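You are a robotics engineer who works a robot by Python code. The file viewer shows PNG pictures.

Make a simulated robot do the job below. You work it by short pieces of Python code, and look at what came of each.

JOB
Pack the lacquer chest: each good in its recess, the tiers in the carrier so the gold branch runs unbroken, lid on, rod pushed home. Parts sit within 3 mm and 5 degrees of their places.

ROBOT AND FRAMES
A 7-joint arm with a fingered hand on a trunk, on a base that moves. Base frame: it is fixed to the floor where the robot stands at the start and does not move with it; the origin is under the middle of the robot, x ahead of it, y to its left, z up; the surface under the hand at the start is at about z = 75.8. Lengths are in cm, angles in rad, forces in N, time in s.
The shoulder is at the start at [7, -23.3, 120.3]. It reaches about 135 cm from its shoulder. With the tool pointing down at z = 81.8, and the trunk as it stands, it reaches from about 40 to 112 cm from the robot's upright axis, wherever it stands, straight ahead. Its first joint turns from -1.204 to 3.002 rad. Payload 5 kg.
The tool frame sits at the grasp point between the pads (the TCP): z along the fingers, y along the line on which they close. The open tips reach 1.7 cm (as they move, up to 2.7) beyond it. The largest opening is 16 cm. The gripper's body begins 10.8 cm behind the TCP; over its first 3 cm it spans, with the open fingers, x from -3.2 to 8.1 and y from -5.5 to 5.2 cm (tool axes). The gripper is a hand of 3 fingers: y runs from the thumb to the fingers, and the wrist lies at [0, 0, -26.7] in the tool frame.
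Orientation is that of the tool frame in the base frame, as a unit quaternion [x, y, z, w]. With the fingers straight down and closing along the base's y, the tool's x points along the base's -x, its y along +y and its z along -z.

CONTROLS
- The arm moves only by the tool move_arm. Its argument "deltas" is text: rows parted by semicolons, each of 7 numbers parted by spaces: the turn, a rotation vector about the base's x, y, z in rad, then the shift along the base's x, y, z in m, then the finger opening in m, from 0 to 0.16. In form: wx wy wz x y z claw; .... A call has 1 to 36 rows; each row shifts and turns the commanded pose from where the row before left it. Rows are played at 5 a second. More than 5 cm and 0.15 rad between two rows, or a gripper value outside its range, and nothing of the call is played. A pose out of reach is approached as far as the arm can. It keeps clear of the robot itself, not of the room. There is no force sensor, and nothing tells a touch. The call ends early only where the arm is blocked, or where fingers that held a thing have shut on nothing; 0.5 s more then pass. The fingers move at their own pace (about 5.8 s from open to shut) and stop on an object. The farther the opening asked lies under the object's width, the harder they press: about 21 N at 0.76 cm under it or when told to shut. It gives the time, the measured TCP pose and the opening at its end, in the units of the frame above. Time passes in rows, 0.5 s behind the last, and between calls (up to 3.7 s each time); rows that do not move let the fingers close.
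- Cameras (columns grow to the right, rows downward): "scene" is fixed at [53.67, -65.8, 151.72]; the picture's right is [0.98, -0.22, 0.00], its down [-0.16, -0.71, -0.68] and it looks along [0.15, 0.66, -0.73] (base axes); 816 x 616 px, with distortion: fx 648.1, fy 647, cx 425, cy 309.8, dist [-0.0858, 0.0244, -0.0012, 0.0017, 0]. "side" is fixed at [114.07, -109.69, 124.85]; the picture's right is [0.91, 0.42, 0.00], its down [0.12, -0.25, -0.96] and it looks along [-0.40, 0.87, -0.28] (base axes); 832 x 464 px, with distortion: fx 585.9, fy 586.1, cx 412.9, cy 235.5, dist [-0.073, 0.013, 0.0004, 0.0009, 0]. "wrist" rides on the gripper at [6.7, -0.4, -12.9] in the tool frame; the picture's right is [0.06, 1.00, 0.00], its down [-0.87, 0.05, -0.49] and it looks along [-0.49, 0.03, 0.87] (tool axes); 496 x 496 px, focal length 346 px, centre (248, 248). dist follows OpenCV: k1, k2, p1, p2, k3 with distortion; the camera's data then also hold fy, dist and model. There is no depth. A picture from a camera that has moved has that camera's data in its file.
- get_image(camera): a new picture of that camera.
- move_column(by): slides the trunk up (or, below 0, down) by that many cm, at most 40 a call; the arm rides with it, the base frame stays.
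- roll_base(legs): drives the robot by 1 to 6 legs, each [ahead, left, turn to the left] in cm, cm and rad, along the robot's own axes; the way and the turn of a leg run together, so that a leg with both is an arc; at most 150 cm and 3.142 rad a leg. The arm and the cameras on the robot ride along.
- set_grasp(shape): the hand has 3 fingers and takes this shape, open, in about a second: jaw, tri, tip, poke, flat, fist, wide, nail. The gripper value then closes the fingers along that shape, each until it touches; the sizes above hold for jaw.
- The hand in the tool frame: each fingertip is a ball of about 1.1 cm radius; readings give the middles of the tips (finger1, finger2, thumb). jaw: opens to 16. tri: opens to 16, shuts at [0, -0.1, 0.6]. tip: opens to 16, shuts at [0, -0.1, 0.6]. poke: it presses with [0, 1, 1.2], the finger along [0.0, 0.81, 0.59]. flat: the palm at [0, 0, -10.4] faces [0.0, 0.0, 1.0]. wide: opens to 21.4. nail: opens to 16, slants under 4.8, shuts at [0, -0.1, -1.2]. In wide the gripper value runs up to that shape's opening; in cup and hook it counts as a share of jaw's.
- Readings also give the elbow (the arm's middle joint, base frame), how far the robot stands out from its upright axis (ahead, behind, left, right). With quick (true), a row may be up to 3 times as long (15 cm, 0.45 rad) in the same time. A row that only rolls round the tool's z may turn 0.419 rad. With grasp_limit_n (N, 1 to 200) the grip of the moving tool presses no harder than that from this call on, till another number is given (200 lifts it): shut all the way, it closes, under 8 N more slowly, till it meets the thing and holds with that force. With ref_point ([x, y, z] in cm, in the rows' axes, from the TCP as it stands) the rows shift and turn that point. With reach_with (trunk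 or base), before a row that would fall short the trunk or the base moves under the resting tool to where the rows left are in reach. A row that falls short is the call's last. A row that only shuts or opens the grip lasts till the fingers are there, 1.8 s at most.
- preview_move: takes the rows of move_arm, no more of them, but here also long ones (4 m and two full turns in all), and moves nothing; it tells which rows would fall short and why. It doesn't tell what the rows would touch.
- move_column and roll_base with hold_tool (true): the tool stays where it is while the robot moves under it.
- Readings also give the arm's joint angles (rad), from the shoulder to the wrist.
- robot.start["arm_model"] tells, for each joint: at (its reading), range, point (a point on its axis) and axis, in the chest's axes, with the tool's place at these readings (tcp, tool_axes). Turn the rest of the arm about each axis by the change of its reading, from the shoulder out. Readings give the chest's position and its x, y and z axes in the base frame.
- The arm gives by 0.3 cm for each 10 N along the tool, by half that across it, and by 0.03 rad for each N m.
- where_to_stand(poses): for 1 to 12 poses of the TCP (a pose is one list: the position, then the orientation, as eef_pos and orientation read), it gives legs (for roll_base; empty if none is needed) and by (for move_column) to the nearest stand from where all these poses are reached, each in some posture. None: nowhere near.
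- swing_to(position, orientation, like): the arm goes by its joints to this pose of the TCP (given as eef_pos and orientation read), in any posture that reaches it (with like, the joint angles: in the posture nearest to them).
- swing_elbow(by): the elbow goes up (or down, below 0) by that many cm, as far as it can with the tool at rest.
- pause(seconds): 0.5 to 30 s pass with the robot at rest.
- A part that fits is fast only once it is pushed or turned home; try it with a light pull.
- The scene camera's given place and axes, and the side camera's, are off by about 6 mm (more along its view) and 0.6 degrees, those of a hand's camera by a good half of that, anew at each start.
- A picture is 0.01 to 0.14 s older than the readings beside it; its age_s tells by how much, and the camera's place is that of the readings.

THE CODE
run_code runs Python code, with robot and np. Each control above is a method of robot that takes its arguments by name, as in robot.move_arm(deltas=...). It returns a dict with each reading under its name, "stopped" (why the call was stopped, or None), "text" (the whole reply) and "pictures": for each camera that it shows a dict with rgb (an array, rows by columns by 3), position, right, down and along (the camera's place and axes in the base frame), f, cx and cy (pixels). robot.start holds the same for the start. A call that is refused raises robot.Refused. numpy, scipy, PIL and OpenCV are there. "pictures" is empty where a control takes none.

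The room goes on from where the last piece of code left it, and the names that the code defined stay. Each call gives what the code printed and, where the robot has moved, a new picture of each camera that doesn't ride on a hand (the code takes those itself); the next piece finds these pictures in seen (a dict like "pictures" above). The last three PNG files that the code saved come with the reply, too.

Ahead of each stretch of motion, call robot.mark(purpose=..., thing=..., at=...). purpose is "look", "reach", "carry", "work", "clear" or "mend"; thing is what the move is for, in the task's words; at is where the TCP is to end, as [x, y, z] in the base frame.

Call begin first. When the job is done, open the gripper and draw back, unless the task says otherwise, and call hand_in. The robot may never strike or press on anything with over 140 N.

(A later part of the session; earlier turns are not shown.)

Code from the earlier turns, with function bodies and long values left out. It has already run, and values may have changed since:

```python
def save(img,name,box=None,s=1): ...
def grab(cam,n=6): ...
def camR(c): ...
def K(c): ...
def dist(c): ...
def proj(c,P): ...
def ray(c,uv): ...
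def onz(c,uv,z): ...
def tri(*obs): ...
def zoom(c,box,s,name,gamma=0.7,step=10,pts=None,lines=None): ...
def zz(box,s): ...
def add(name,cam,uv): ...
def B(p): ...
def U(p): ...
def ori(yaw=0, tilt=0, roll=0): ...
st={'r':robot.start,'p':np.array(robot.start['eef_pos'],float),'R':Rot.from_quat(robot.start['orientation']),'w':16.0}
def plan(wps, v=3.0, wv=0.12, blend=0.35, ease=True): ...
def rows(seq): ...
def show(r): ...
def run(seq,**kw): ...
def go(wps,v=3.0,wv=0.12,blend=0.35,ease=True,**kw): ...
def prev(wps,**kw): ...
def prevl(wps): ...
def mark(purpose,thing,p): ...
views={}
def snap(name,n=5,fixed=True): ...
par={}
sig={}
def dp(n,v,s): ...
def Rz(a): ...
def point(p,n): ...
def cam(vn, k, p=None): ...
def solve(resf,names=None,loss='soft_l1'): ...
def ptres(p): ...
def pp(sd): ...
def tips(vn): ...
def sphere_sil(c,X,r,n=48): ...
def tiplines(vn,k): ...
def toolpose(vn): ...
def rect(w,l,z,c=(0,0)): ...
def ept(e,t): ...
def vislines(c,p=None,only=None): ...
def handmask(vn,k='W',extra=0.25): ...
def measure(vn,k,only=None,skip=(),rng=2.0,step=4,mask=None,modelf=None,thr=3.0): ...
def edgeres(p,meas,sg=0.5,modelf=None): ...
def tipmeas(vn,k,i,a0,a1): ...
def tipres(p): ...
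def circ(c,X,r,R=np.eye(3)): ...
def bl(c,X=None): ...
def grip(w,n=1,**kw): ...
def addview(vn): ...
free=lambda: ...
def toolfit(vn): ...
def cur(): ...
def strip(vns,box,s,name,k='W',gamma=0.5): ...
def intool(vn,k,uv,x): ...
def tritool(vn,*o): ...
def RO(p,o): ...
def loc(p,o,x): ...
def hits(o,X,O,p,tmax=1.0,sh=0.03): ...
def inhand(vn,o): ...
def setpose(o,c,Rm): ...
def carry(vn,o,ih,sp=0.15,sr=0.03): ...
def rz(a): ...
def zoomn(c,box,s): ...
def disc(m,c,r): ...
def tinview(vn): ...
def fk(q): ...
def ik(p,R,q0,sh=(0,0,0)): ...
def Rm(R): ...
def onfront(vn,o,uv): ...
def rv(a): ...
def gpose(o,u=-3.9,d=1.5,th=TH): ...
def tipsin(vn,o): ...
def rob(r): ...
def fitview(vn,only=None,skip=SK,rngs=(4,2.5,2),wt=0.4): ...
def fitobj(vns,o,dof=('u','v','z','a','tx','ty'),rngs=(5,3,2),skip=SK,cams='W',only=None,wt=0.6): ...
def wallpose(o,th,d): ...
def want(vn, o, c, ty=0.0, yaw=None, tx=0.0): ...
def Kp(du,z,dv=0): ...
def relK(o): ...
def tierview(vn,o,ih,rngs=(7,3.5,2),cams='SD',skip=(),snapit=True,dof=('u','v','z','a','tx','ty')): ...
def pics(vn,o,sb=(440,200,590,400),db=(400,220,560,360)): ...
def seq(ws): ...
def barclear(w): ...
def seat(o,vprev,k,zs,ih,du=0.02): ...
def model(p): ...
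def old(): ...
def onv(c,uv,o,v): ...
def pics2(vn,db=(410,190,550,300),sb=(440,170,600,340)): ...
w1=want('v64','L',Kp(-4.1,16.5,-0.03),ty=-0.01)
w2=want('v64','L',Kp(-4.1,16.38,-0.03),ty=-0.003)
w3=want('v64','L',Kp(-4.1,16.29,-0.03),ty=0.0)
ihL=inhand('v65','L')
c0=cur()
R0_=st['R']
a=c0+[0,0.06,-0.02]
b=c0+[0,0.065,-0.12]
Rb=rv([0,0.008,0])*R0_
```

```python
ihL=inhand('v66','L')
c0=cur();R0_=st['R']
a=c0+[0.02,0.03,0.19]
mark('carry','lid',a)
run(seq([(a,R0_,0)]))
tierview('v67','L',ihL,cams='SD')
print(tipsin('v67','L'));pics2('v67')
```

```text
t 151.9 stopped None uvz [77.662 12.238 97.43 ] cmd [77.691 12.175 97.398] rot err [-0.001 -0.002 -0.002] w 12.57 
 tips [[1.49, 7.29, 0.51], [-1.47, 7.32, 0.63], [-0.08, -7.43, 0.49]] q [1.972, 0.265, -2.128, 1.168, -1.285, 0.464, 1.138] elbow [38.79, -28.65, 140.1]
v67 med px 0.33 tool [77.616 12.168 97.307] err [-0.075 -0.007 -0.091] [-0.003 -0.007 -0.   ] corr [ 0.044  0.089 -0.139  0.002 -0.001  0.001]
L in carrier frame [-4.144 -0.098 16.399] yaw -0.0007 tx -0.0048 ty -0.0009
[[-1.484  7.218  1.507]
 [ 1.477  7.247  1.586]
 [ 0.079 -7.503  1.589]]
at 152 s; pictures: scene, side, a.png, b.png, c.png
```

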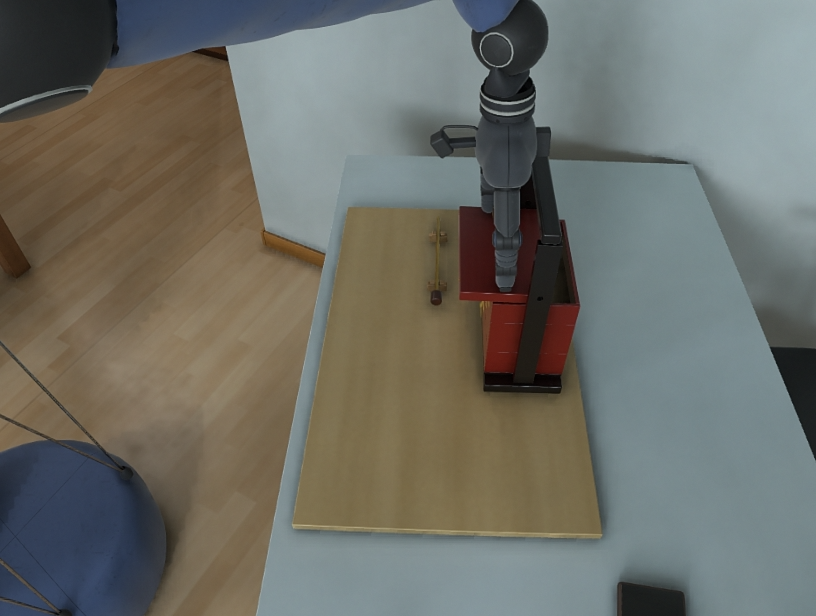

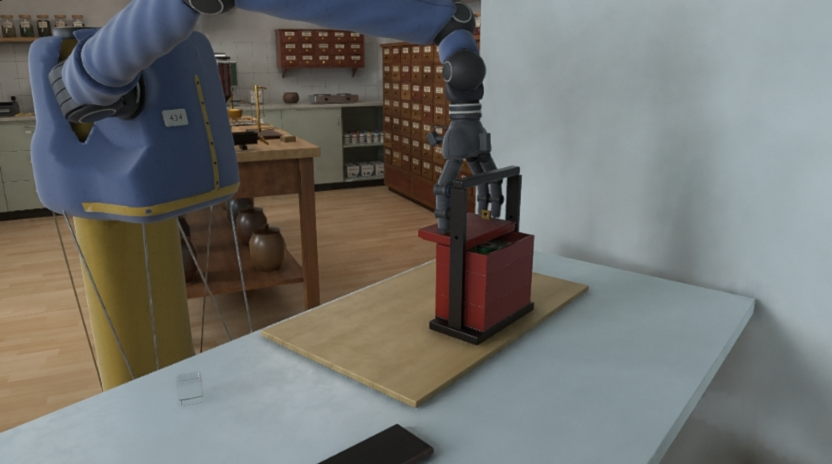

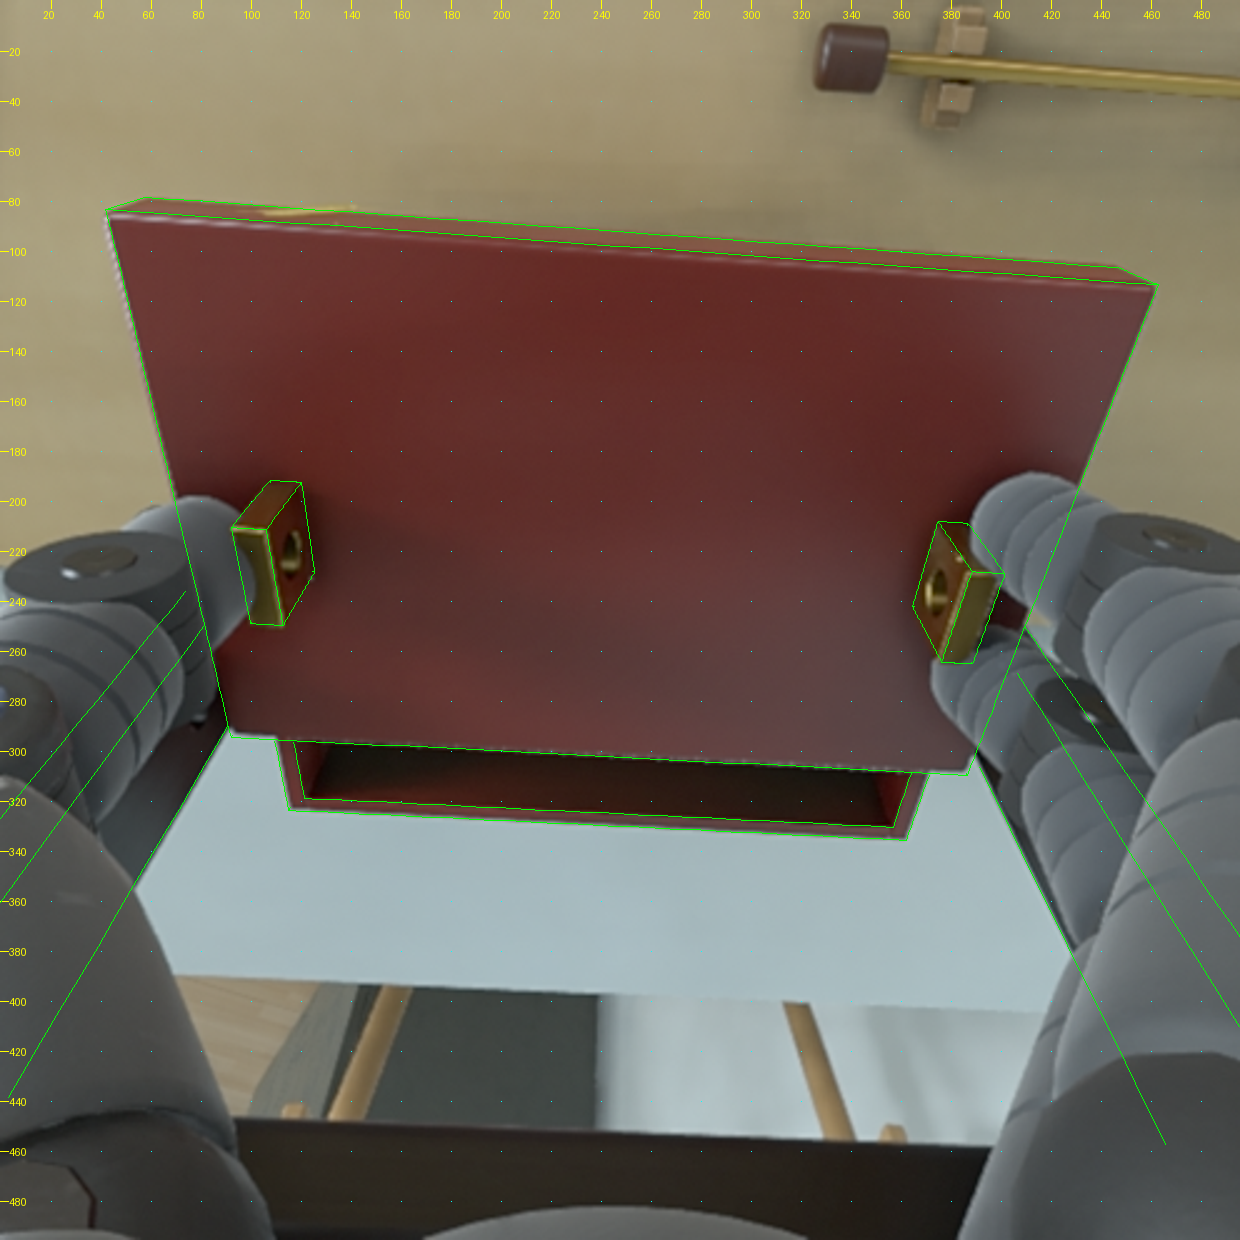

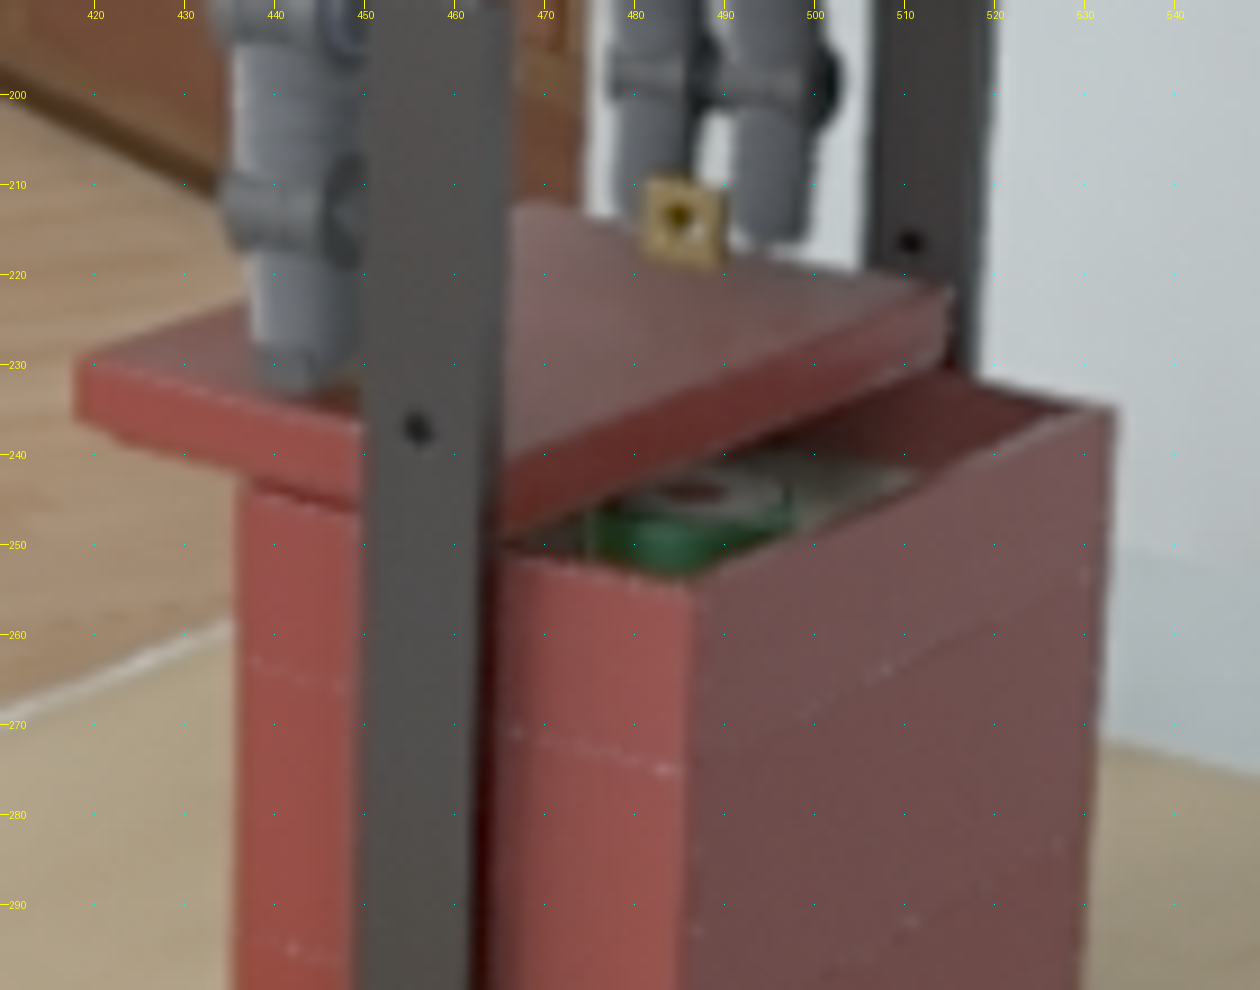

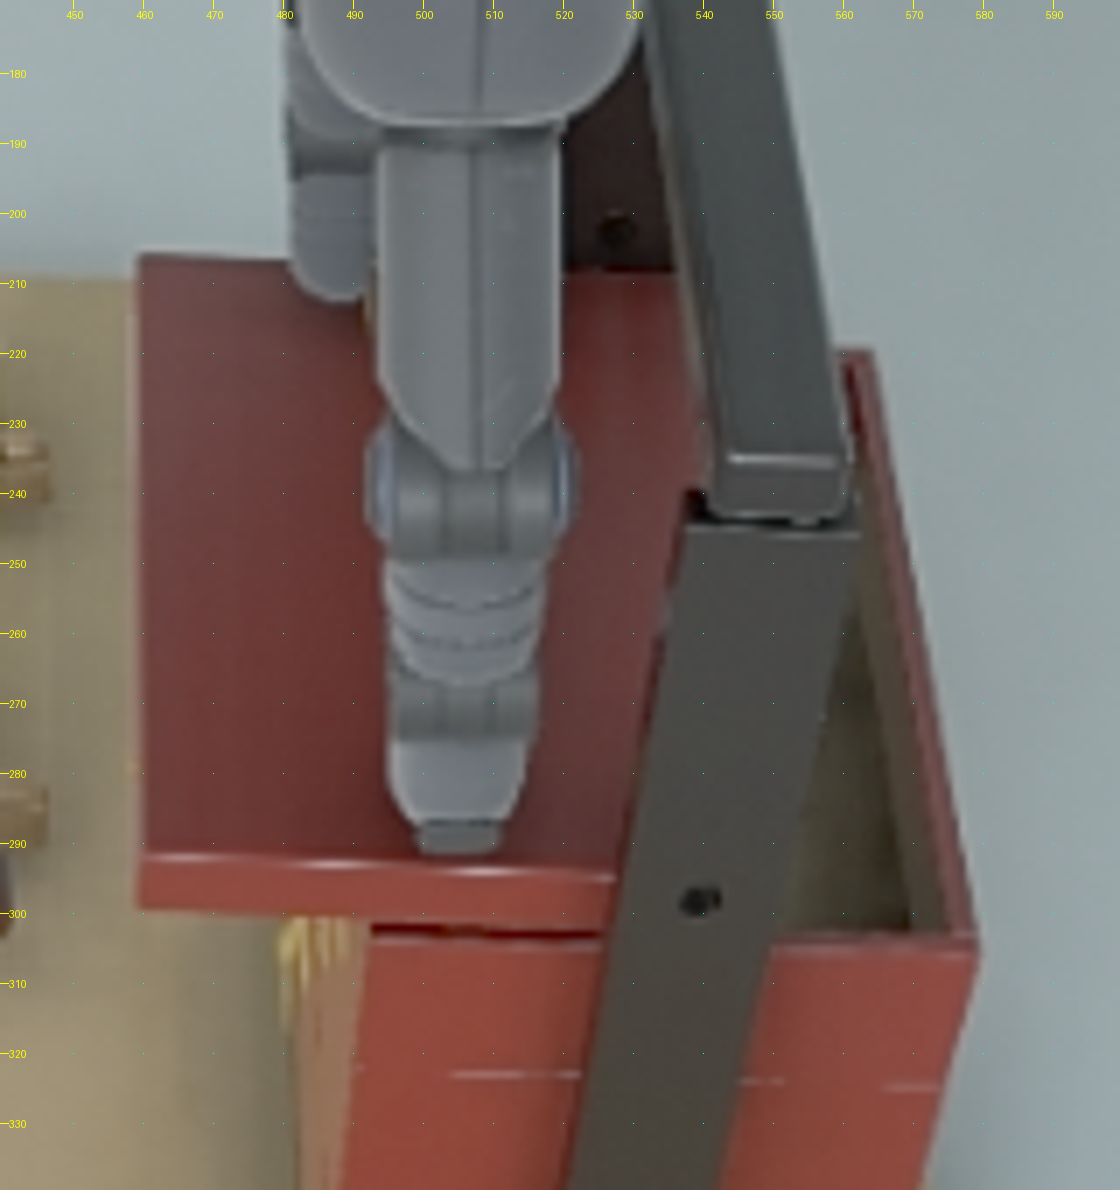

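```python
c0=cur();R0_=st['R']
a=c0+[0.03,0.10,0.06]
mark('carry','lid',a)
run(seq([(a,R0_,0)]))
tierview('v68','L',ihL,cams='SD')
print(tipsin('v68','L'));pics2('v68')
```

```text
t 152.5 stopped None uvz [77.64  12.449 97.39 ] cmd [77.721 12.275 97.458] rot err [-0.004  0.    -0.002] w 12.53 
 tips [[1.49, 7.29, 0.51], [-1.53, 7.37, 0.72], [-0.08, -7.43, 0.49]] q [1.981, 0.257, -2.147, 1.166, -1.269, 0.48, 1.143] elbow [38.58, -28.46, 140.29]
v68 med px 0.37 tool [77.658 12.413 97.347] err [-0.064  0.138 -0.111] [-0.004 -0.005 -0.   ] corr [ 0.033  0.028 -0.072  0.002  0.001  0.001]
L in carrier frame [-4.151  0.146 16.394] yaw 0.0004 tx -0.0029 ty 0.0070
[[-1.459  7.226  1.525]
 [ 1.569  7.302  1.536]
 [ 0.088 -7.496  1.652]]
at 152 s; pictures: scene, side, a.png, b.png, c.png
```

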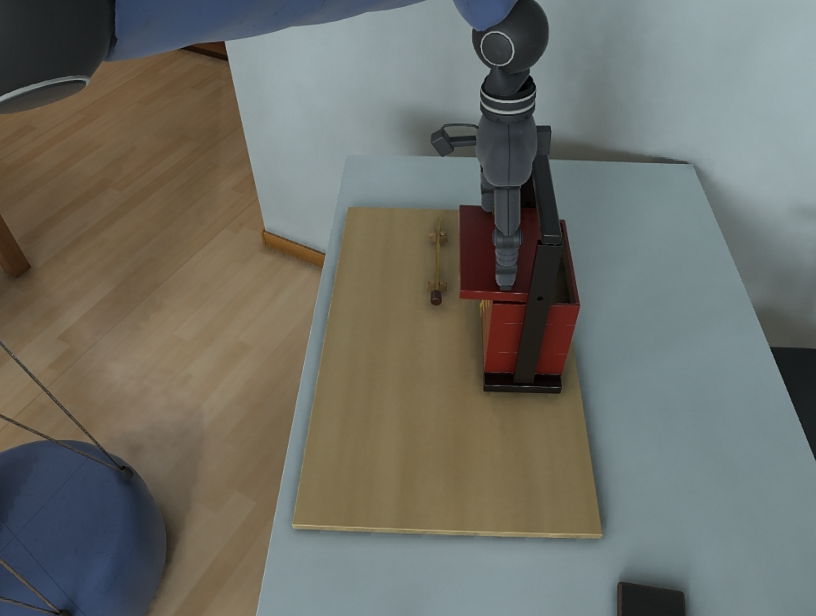

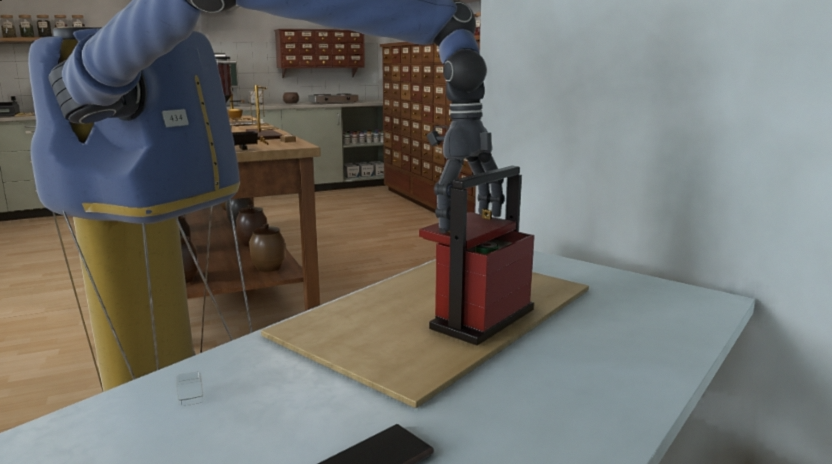

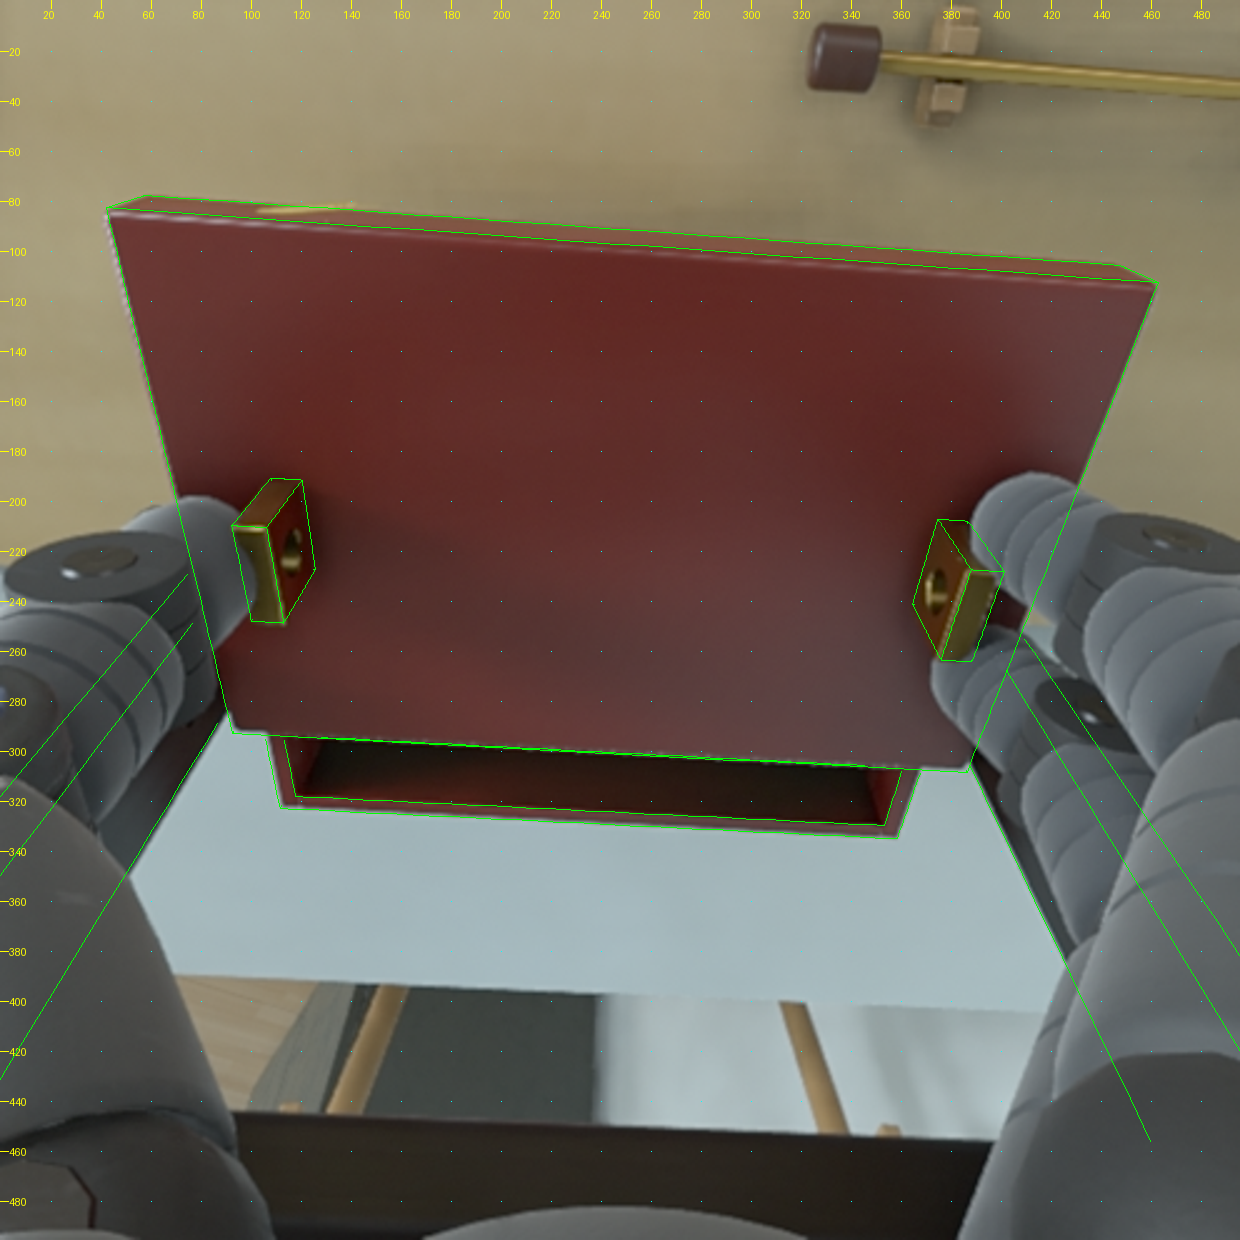

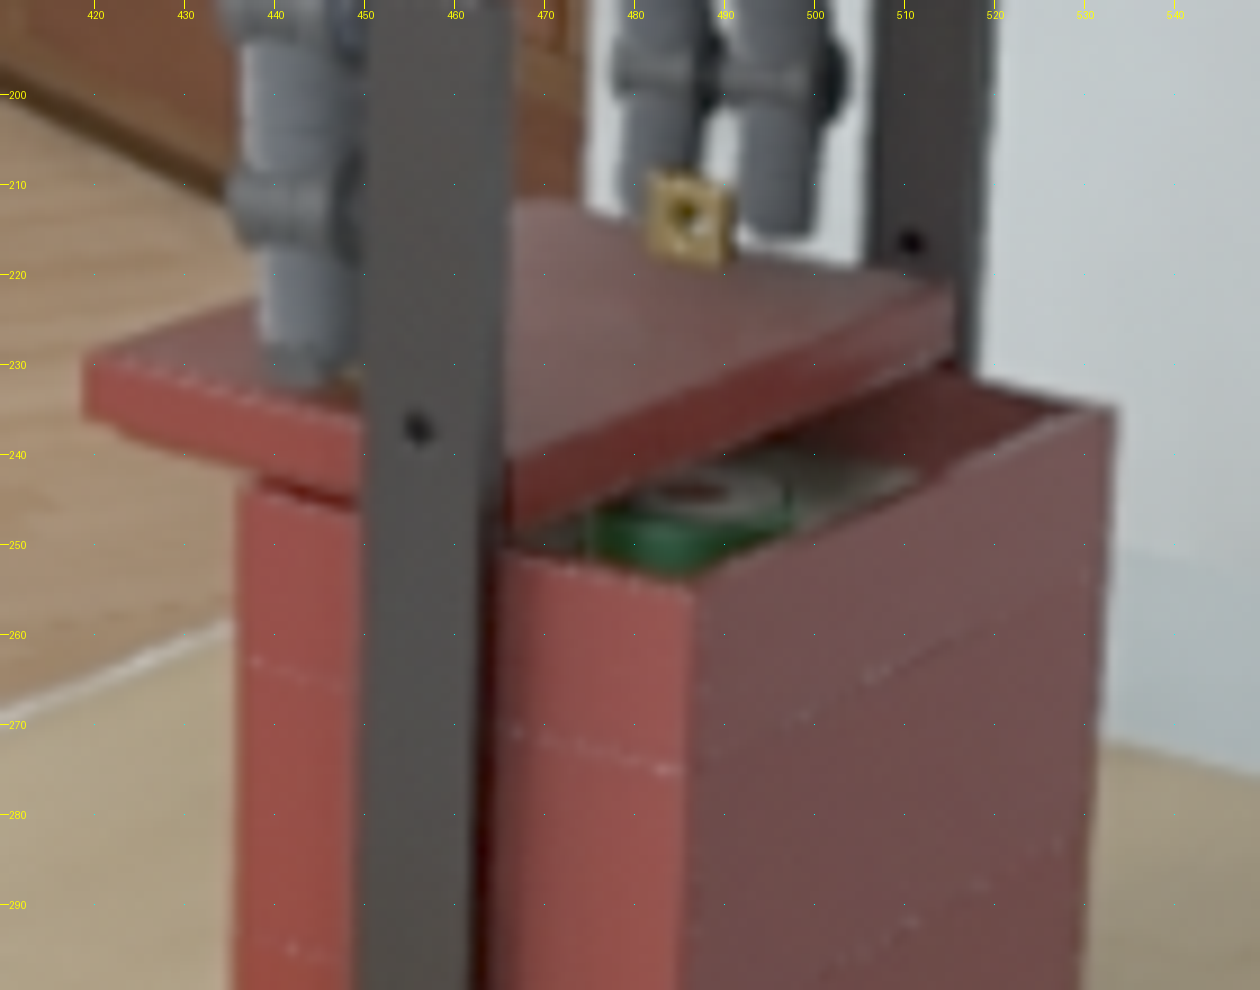

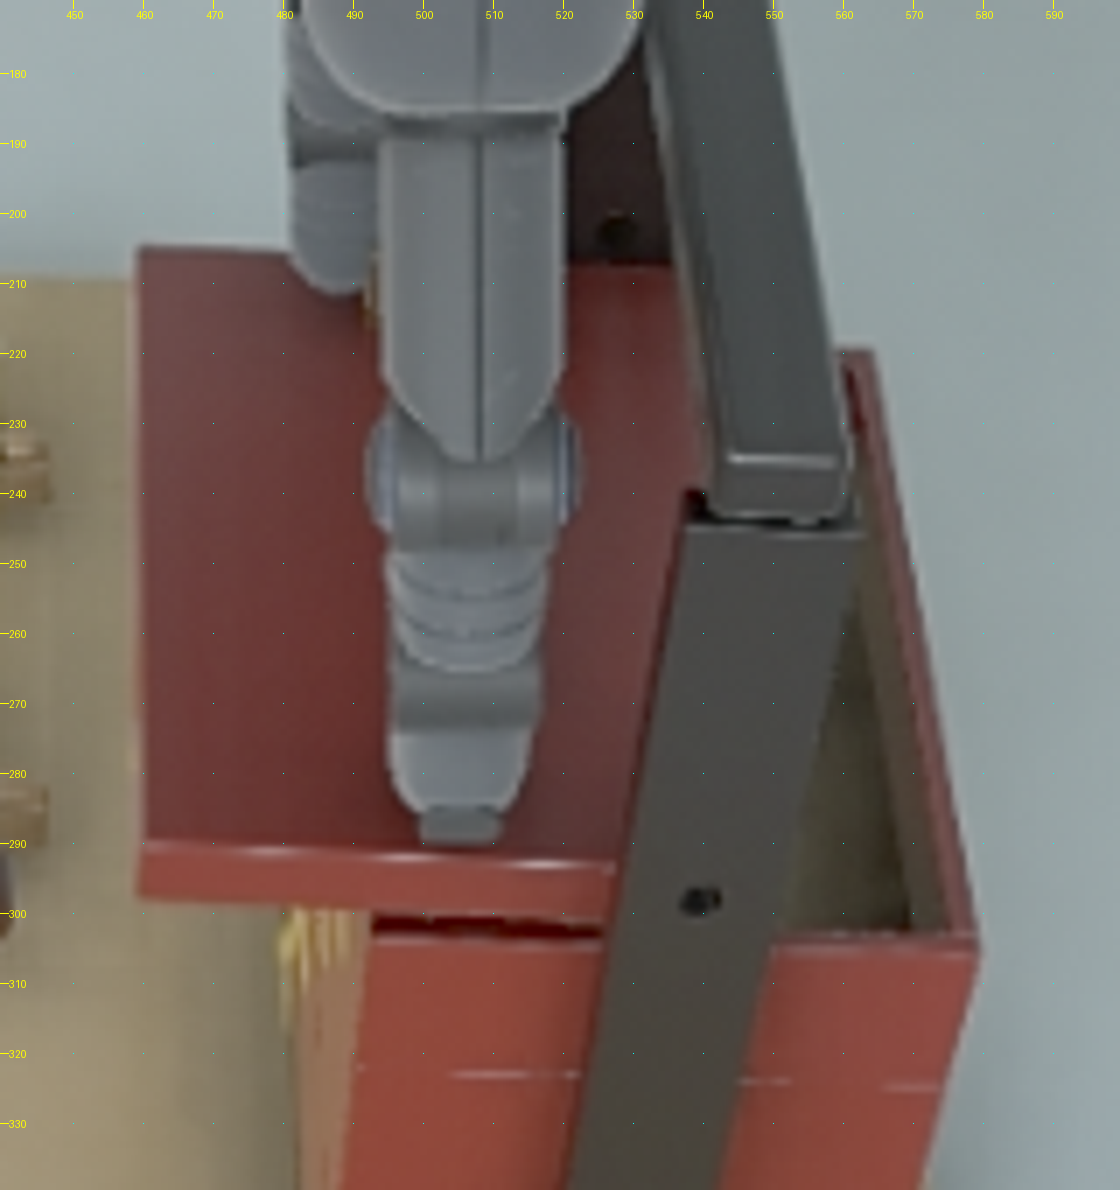

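```python
c0=cur();R0_=st['R']
a=c0+[0.0,-0.125,0.0]
mark('carry','lid',a)
run(seq([(a,R0_,0)]))
tierview('v69','L',ihL,cams='SD')
print(tipsin('v69','L'));pics2('v69')
```

```text
t 153.1 stopped None uvz [77.718 12.18  97.47 ] cmd [77.721 12.15  97.458] rot err [-0.003 -0.004 -0.   ] w 12.54 
 tips [[1.49, 7.29, 0.51], [-1.47, 7.35, 0.63], [-0.08, -7.43, 0.49]] q [1.983, 0.26, -2.147, 1.166, -1.269, 0.48, 1.141] elbow [38.58, -28.72, 140.45]
v69 med px 0.34 tool [77.72  12.237 97.422] err [-0.001  0.087 -0.036] [-0.005 -0.007 -0.002] corr [ 0.017  0.06  -0.124  0.002 -0.     0.001]
L in carrier frame [-4.065 -0.03  16.467] yaw -0.0024 tx -0.0038 ty 0.0014
[[-1.465  7.222  1.535]
 [ 1.496  7.281  1.621]
 [ 0.092 -7.499  1.651]]
at 153 s; pictures: scene, side, a.png, b.png, c.png
```

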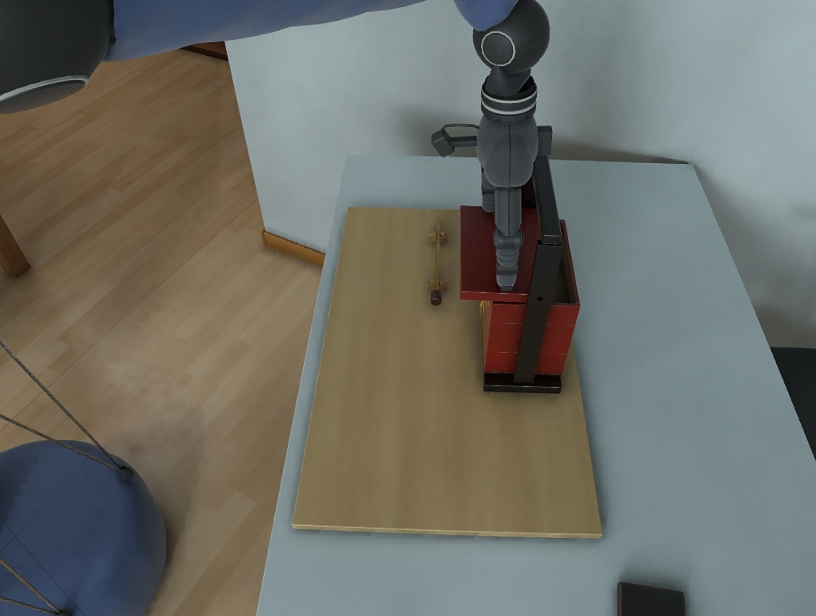

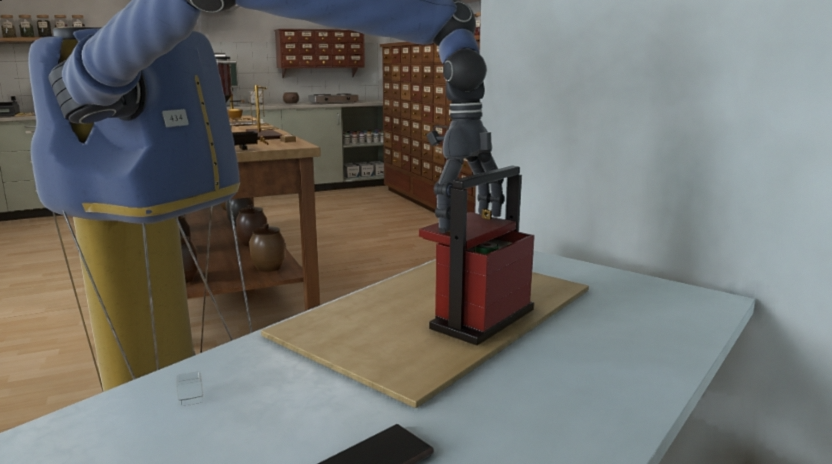

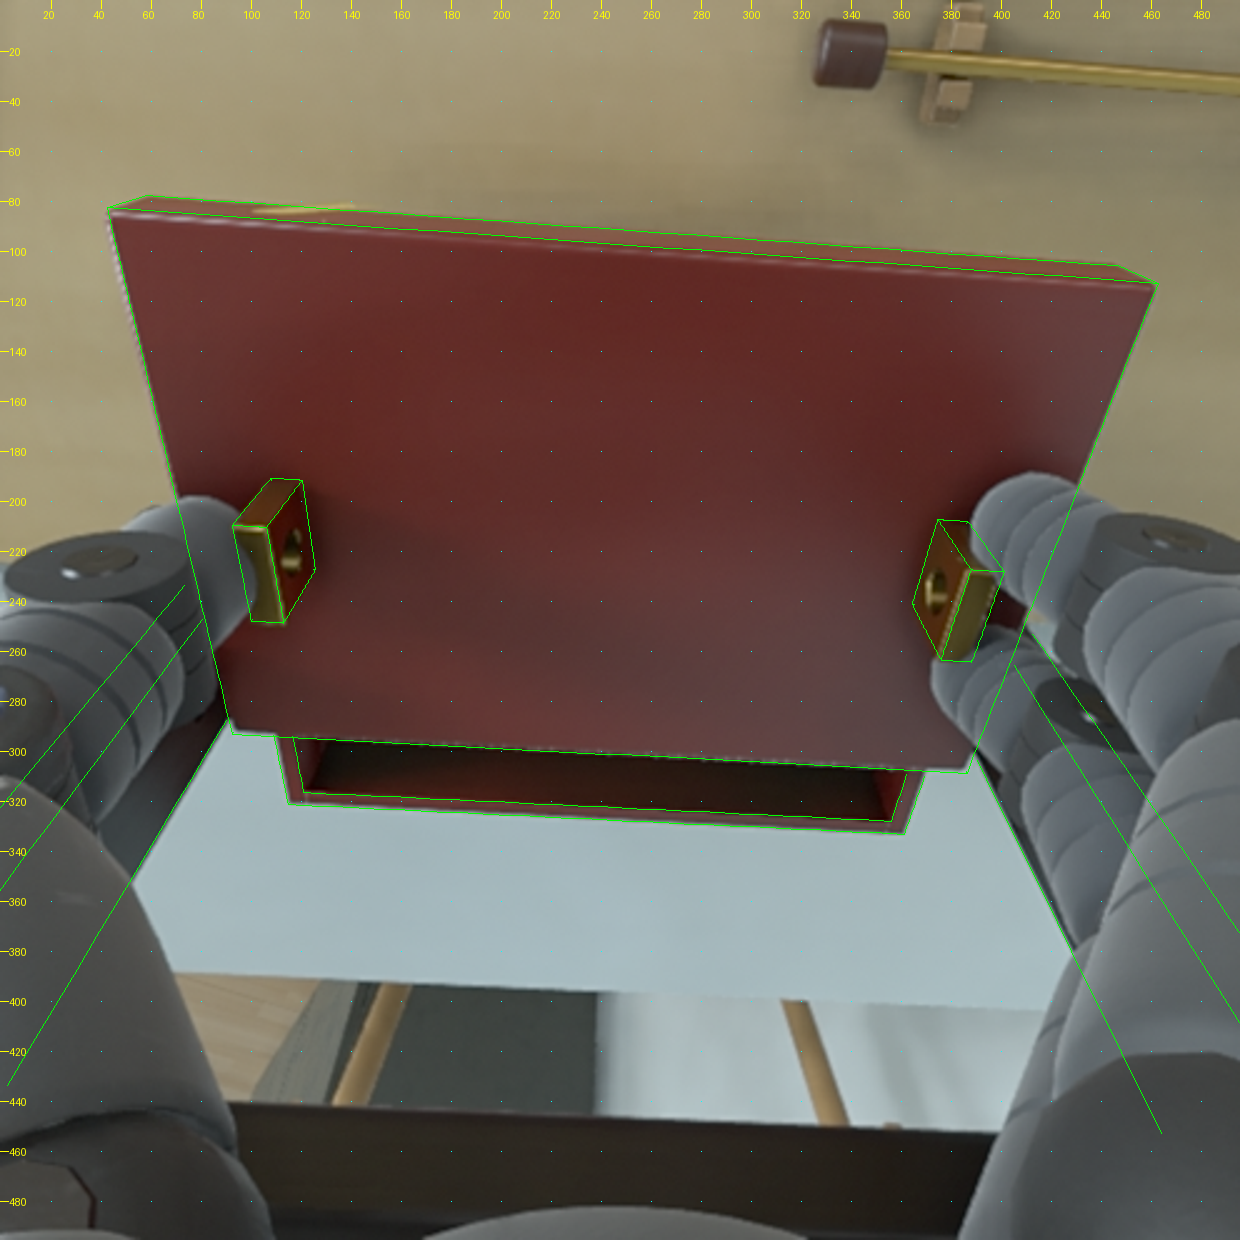

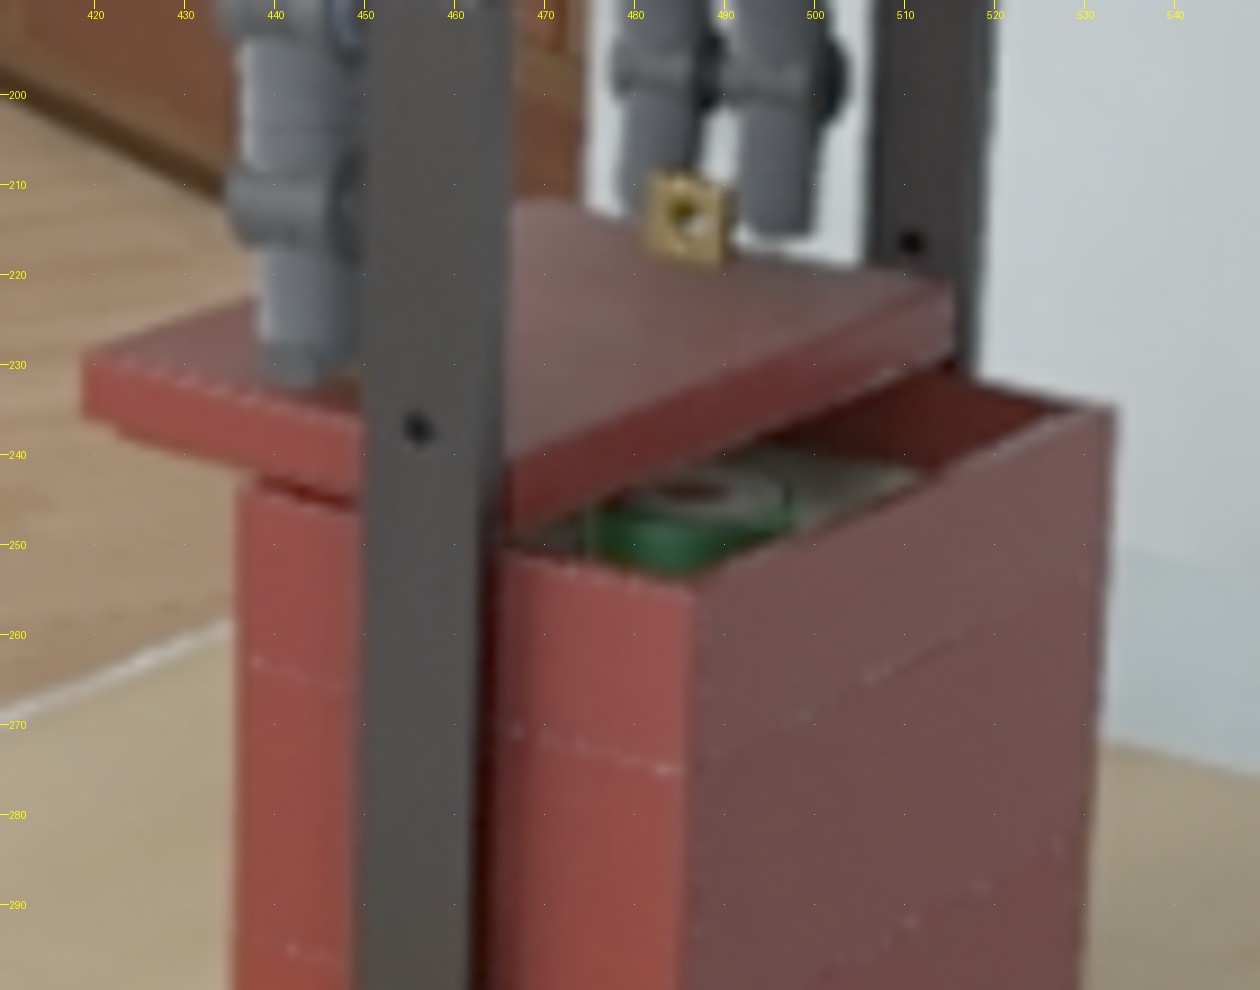

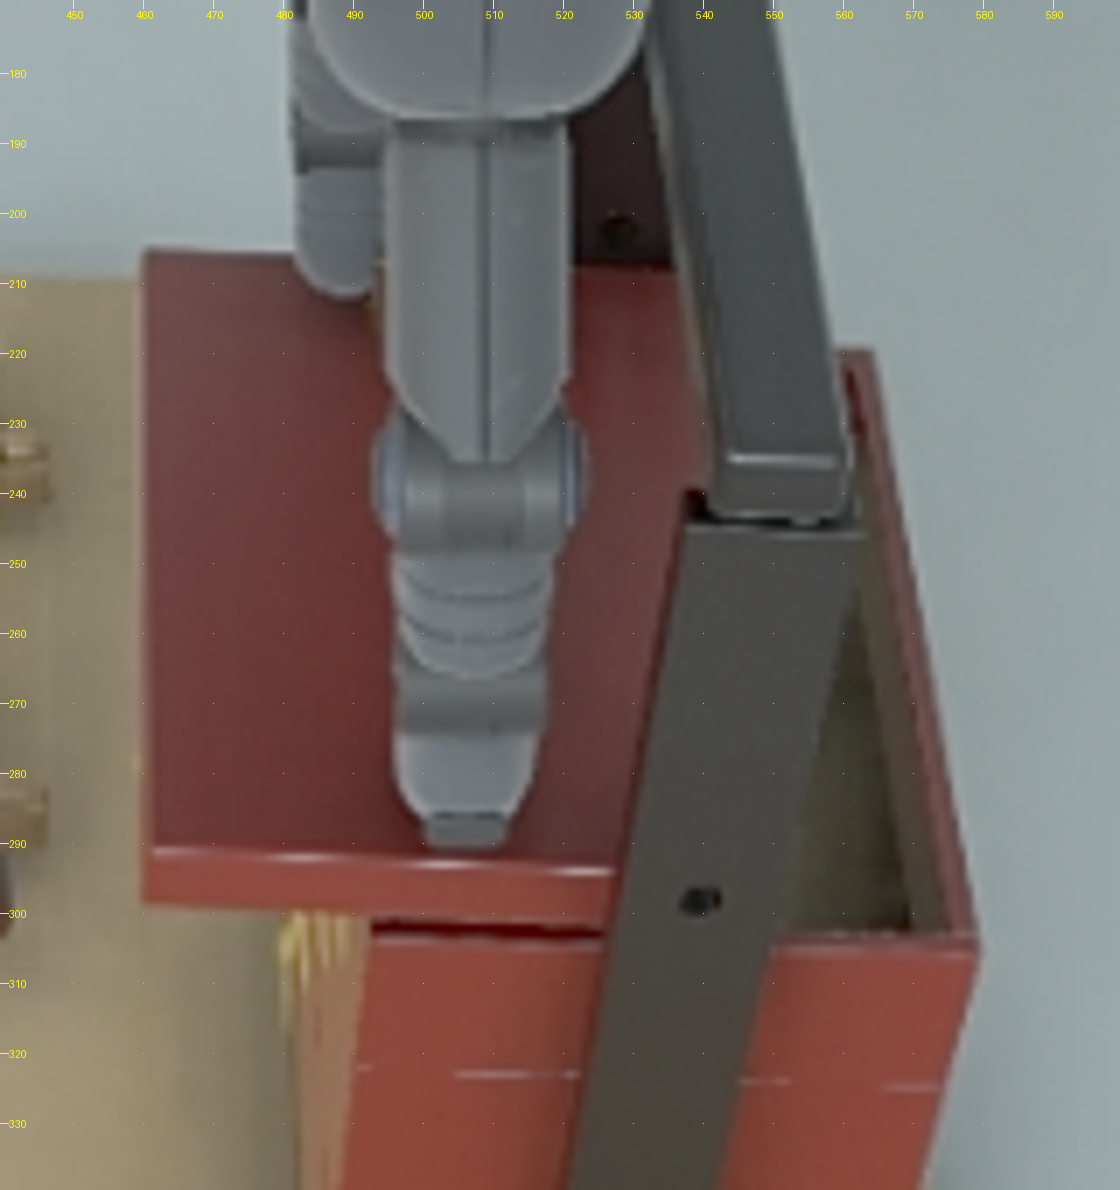

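```python
c0=cur();R0_=st['R'];ihL=inhand('v69','L')
a=c0+[0.0,0.01,-0.17]
mark('carry','lid',a)
run(seq([(a,R0_,0),(a,R0_,0)]))
mark('clear','lid',a)
run(seq([(a,R0_,12.6),(a,R0_,13.1),(a+[0,0,0.1],R0_,13.7),(a+[-0.1,0,0.3],R0_,14.3)]))
snap('v70');addview('v70')
par['Lz']=16.33;par['Lty']=0.04
for n in('u','v','z'): sig['L'+n]=(par['L'+n],0.3)
for n in('a','tx','ty'): sig['L'+n]=(par['L'+n],0.06)
tierview('v70','L',None,cams='SD',snapit=False)
print(tipsin('v70','L'));pics2('v70')
```

```text
t 153.7 stopped None uvz [77.756 12.396 97.3  ] cmd [77.721 12.16  97.288] rot err [-0.003 -0.004 -0.002] w 12.53 
 tips [[1.49, 7.29, 0.51], [-1.5, 7.36, 0.66], [-0.08, -7.43, 0.49]] q [1.981, 0.258, -2.147, 1.166, -1.269, 0.478, 1.141] elbow [38.79, -28.87, 140.51]
t 155.2 stopped None uvz [77.662 12.238 97.44 ] cmd [77.621 12.16  97.588] rot err [-0.005 -0.002 -0.002] w 14.15 
 tips [[1.48, 8.29, 0.61], [-1.48, 8.16, 0.61], [0.03, -8.37, 0.56]] q [1.983, 0.26, -2.145, 1.169, -1.271, 0.478, 1.143] elbow [38.97, -28.83, 140.53]
v70 med px 0.47 tool [77.594 12.243 97.457] err [-0.027  0.083 -0.131] [-0.004 -0.007 -0.   ] corr [-0.04   0.055 -0.08   0.003  0.     0.001]
L in carrier frame [-4.104 -0.017 16.367] yaw -0.0007 tx -0.0021 ty 0.0488
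[[-1.691  8.218  1.491]
 [ 1.248  8.087  1.837]
 [-0.262 -8.442  1.703]]
at 155 s; pictures: scene, side, a.png, b.png, c.png
```

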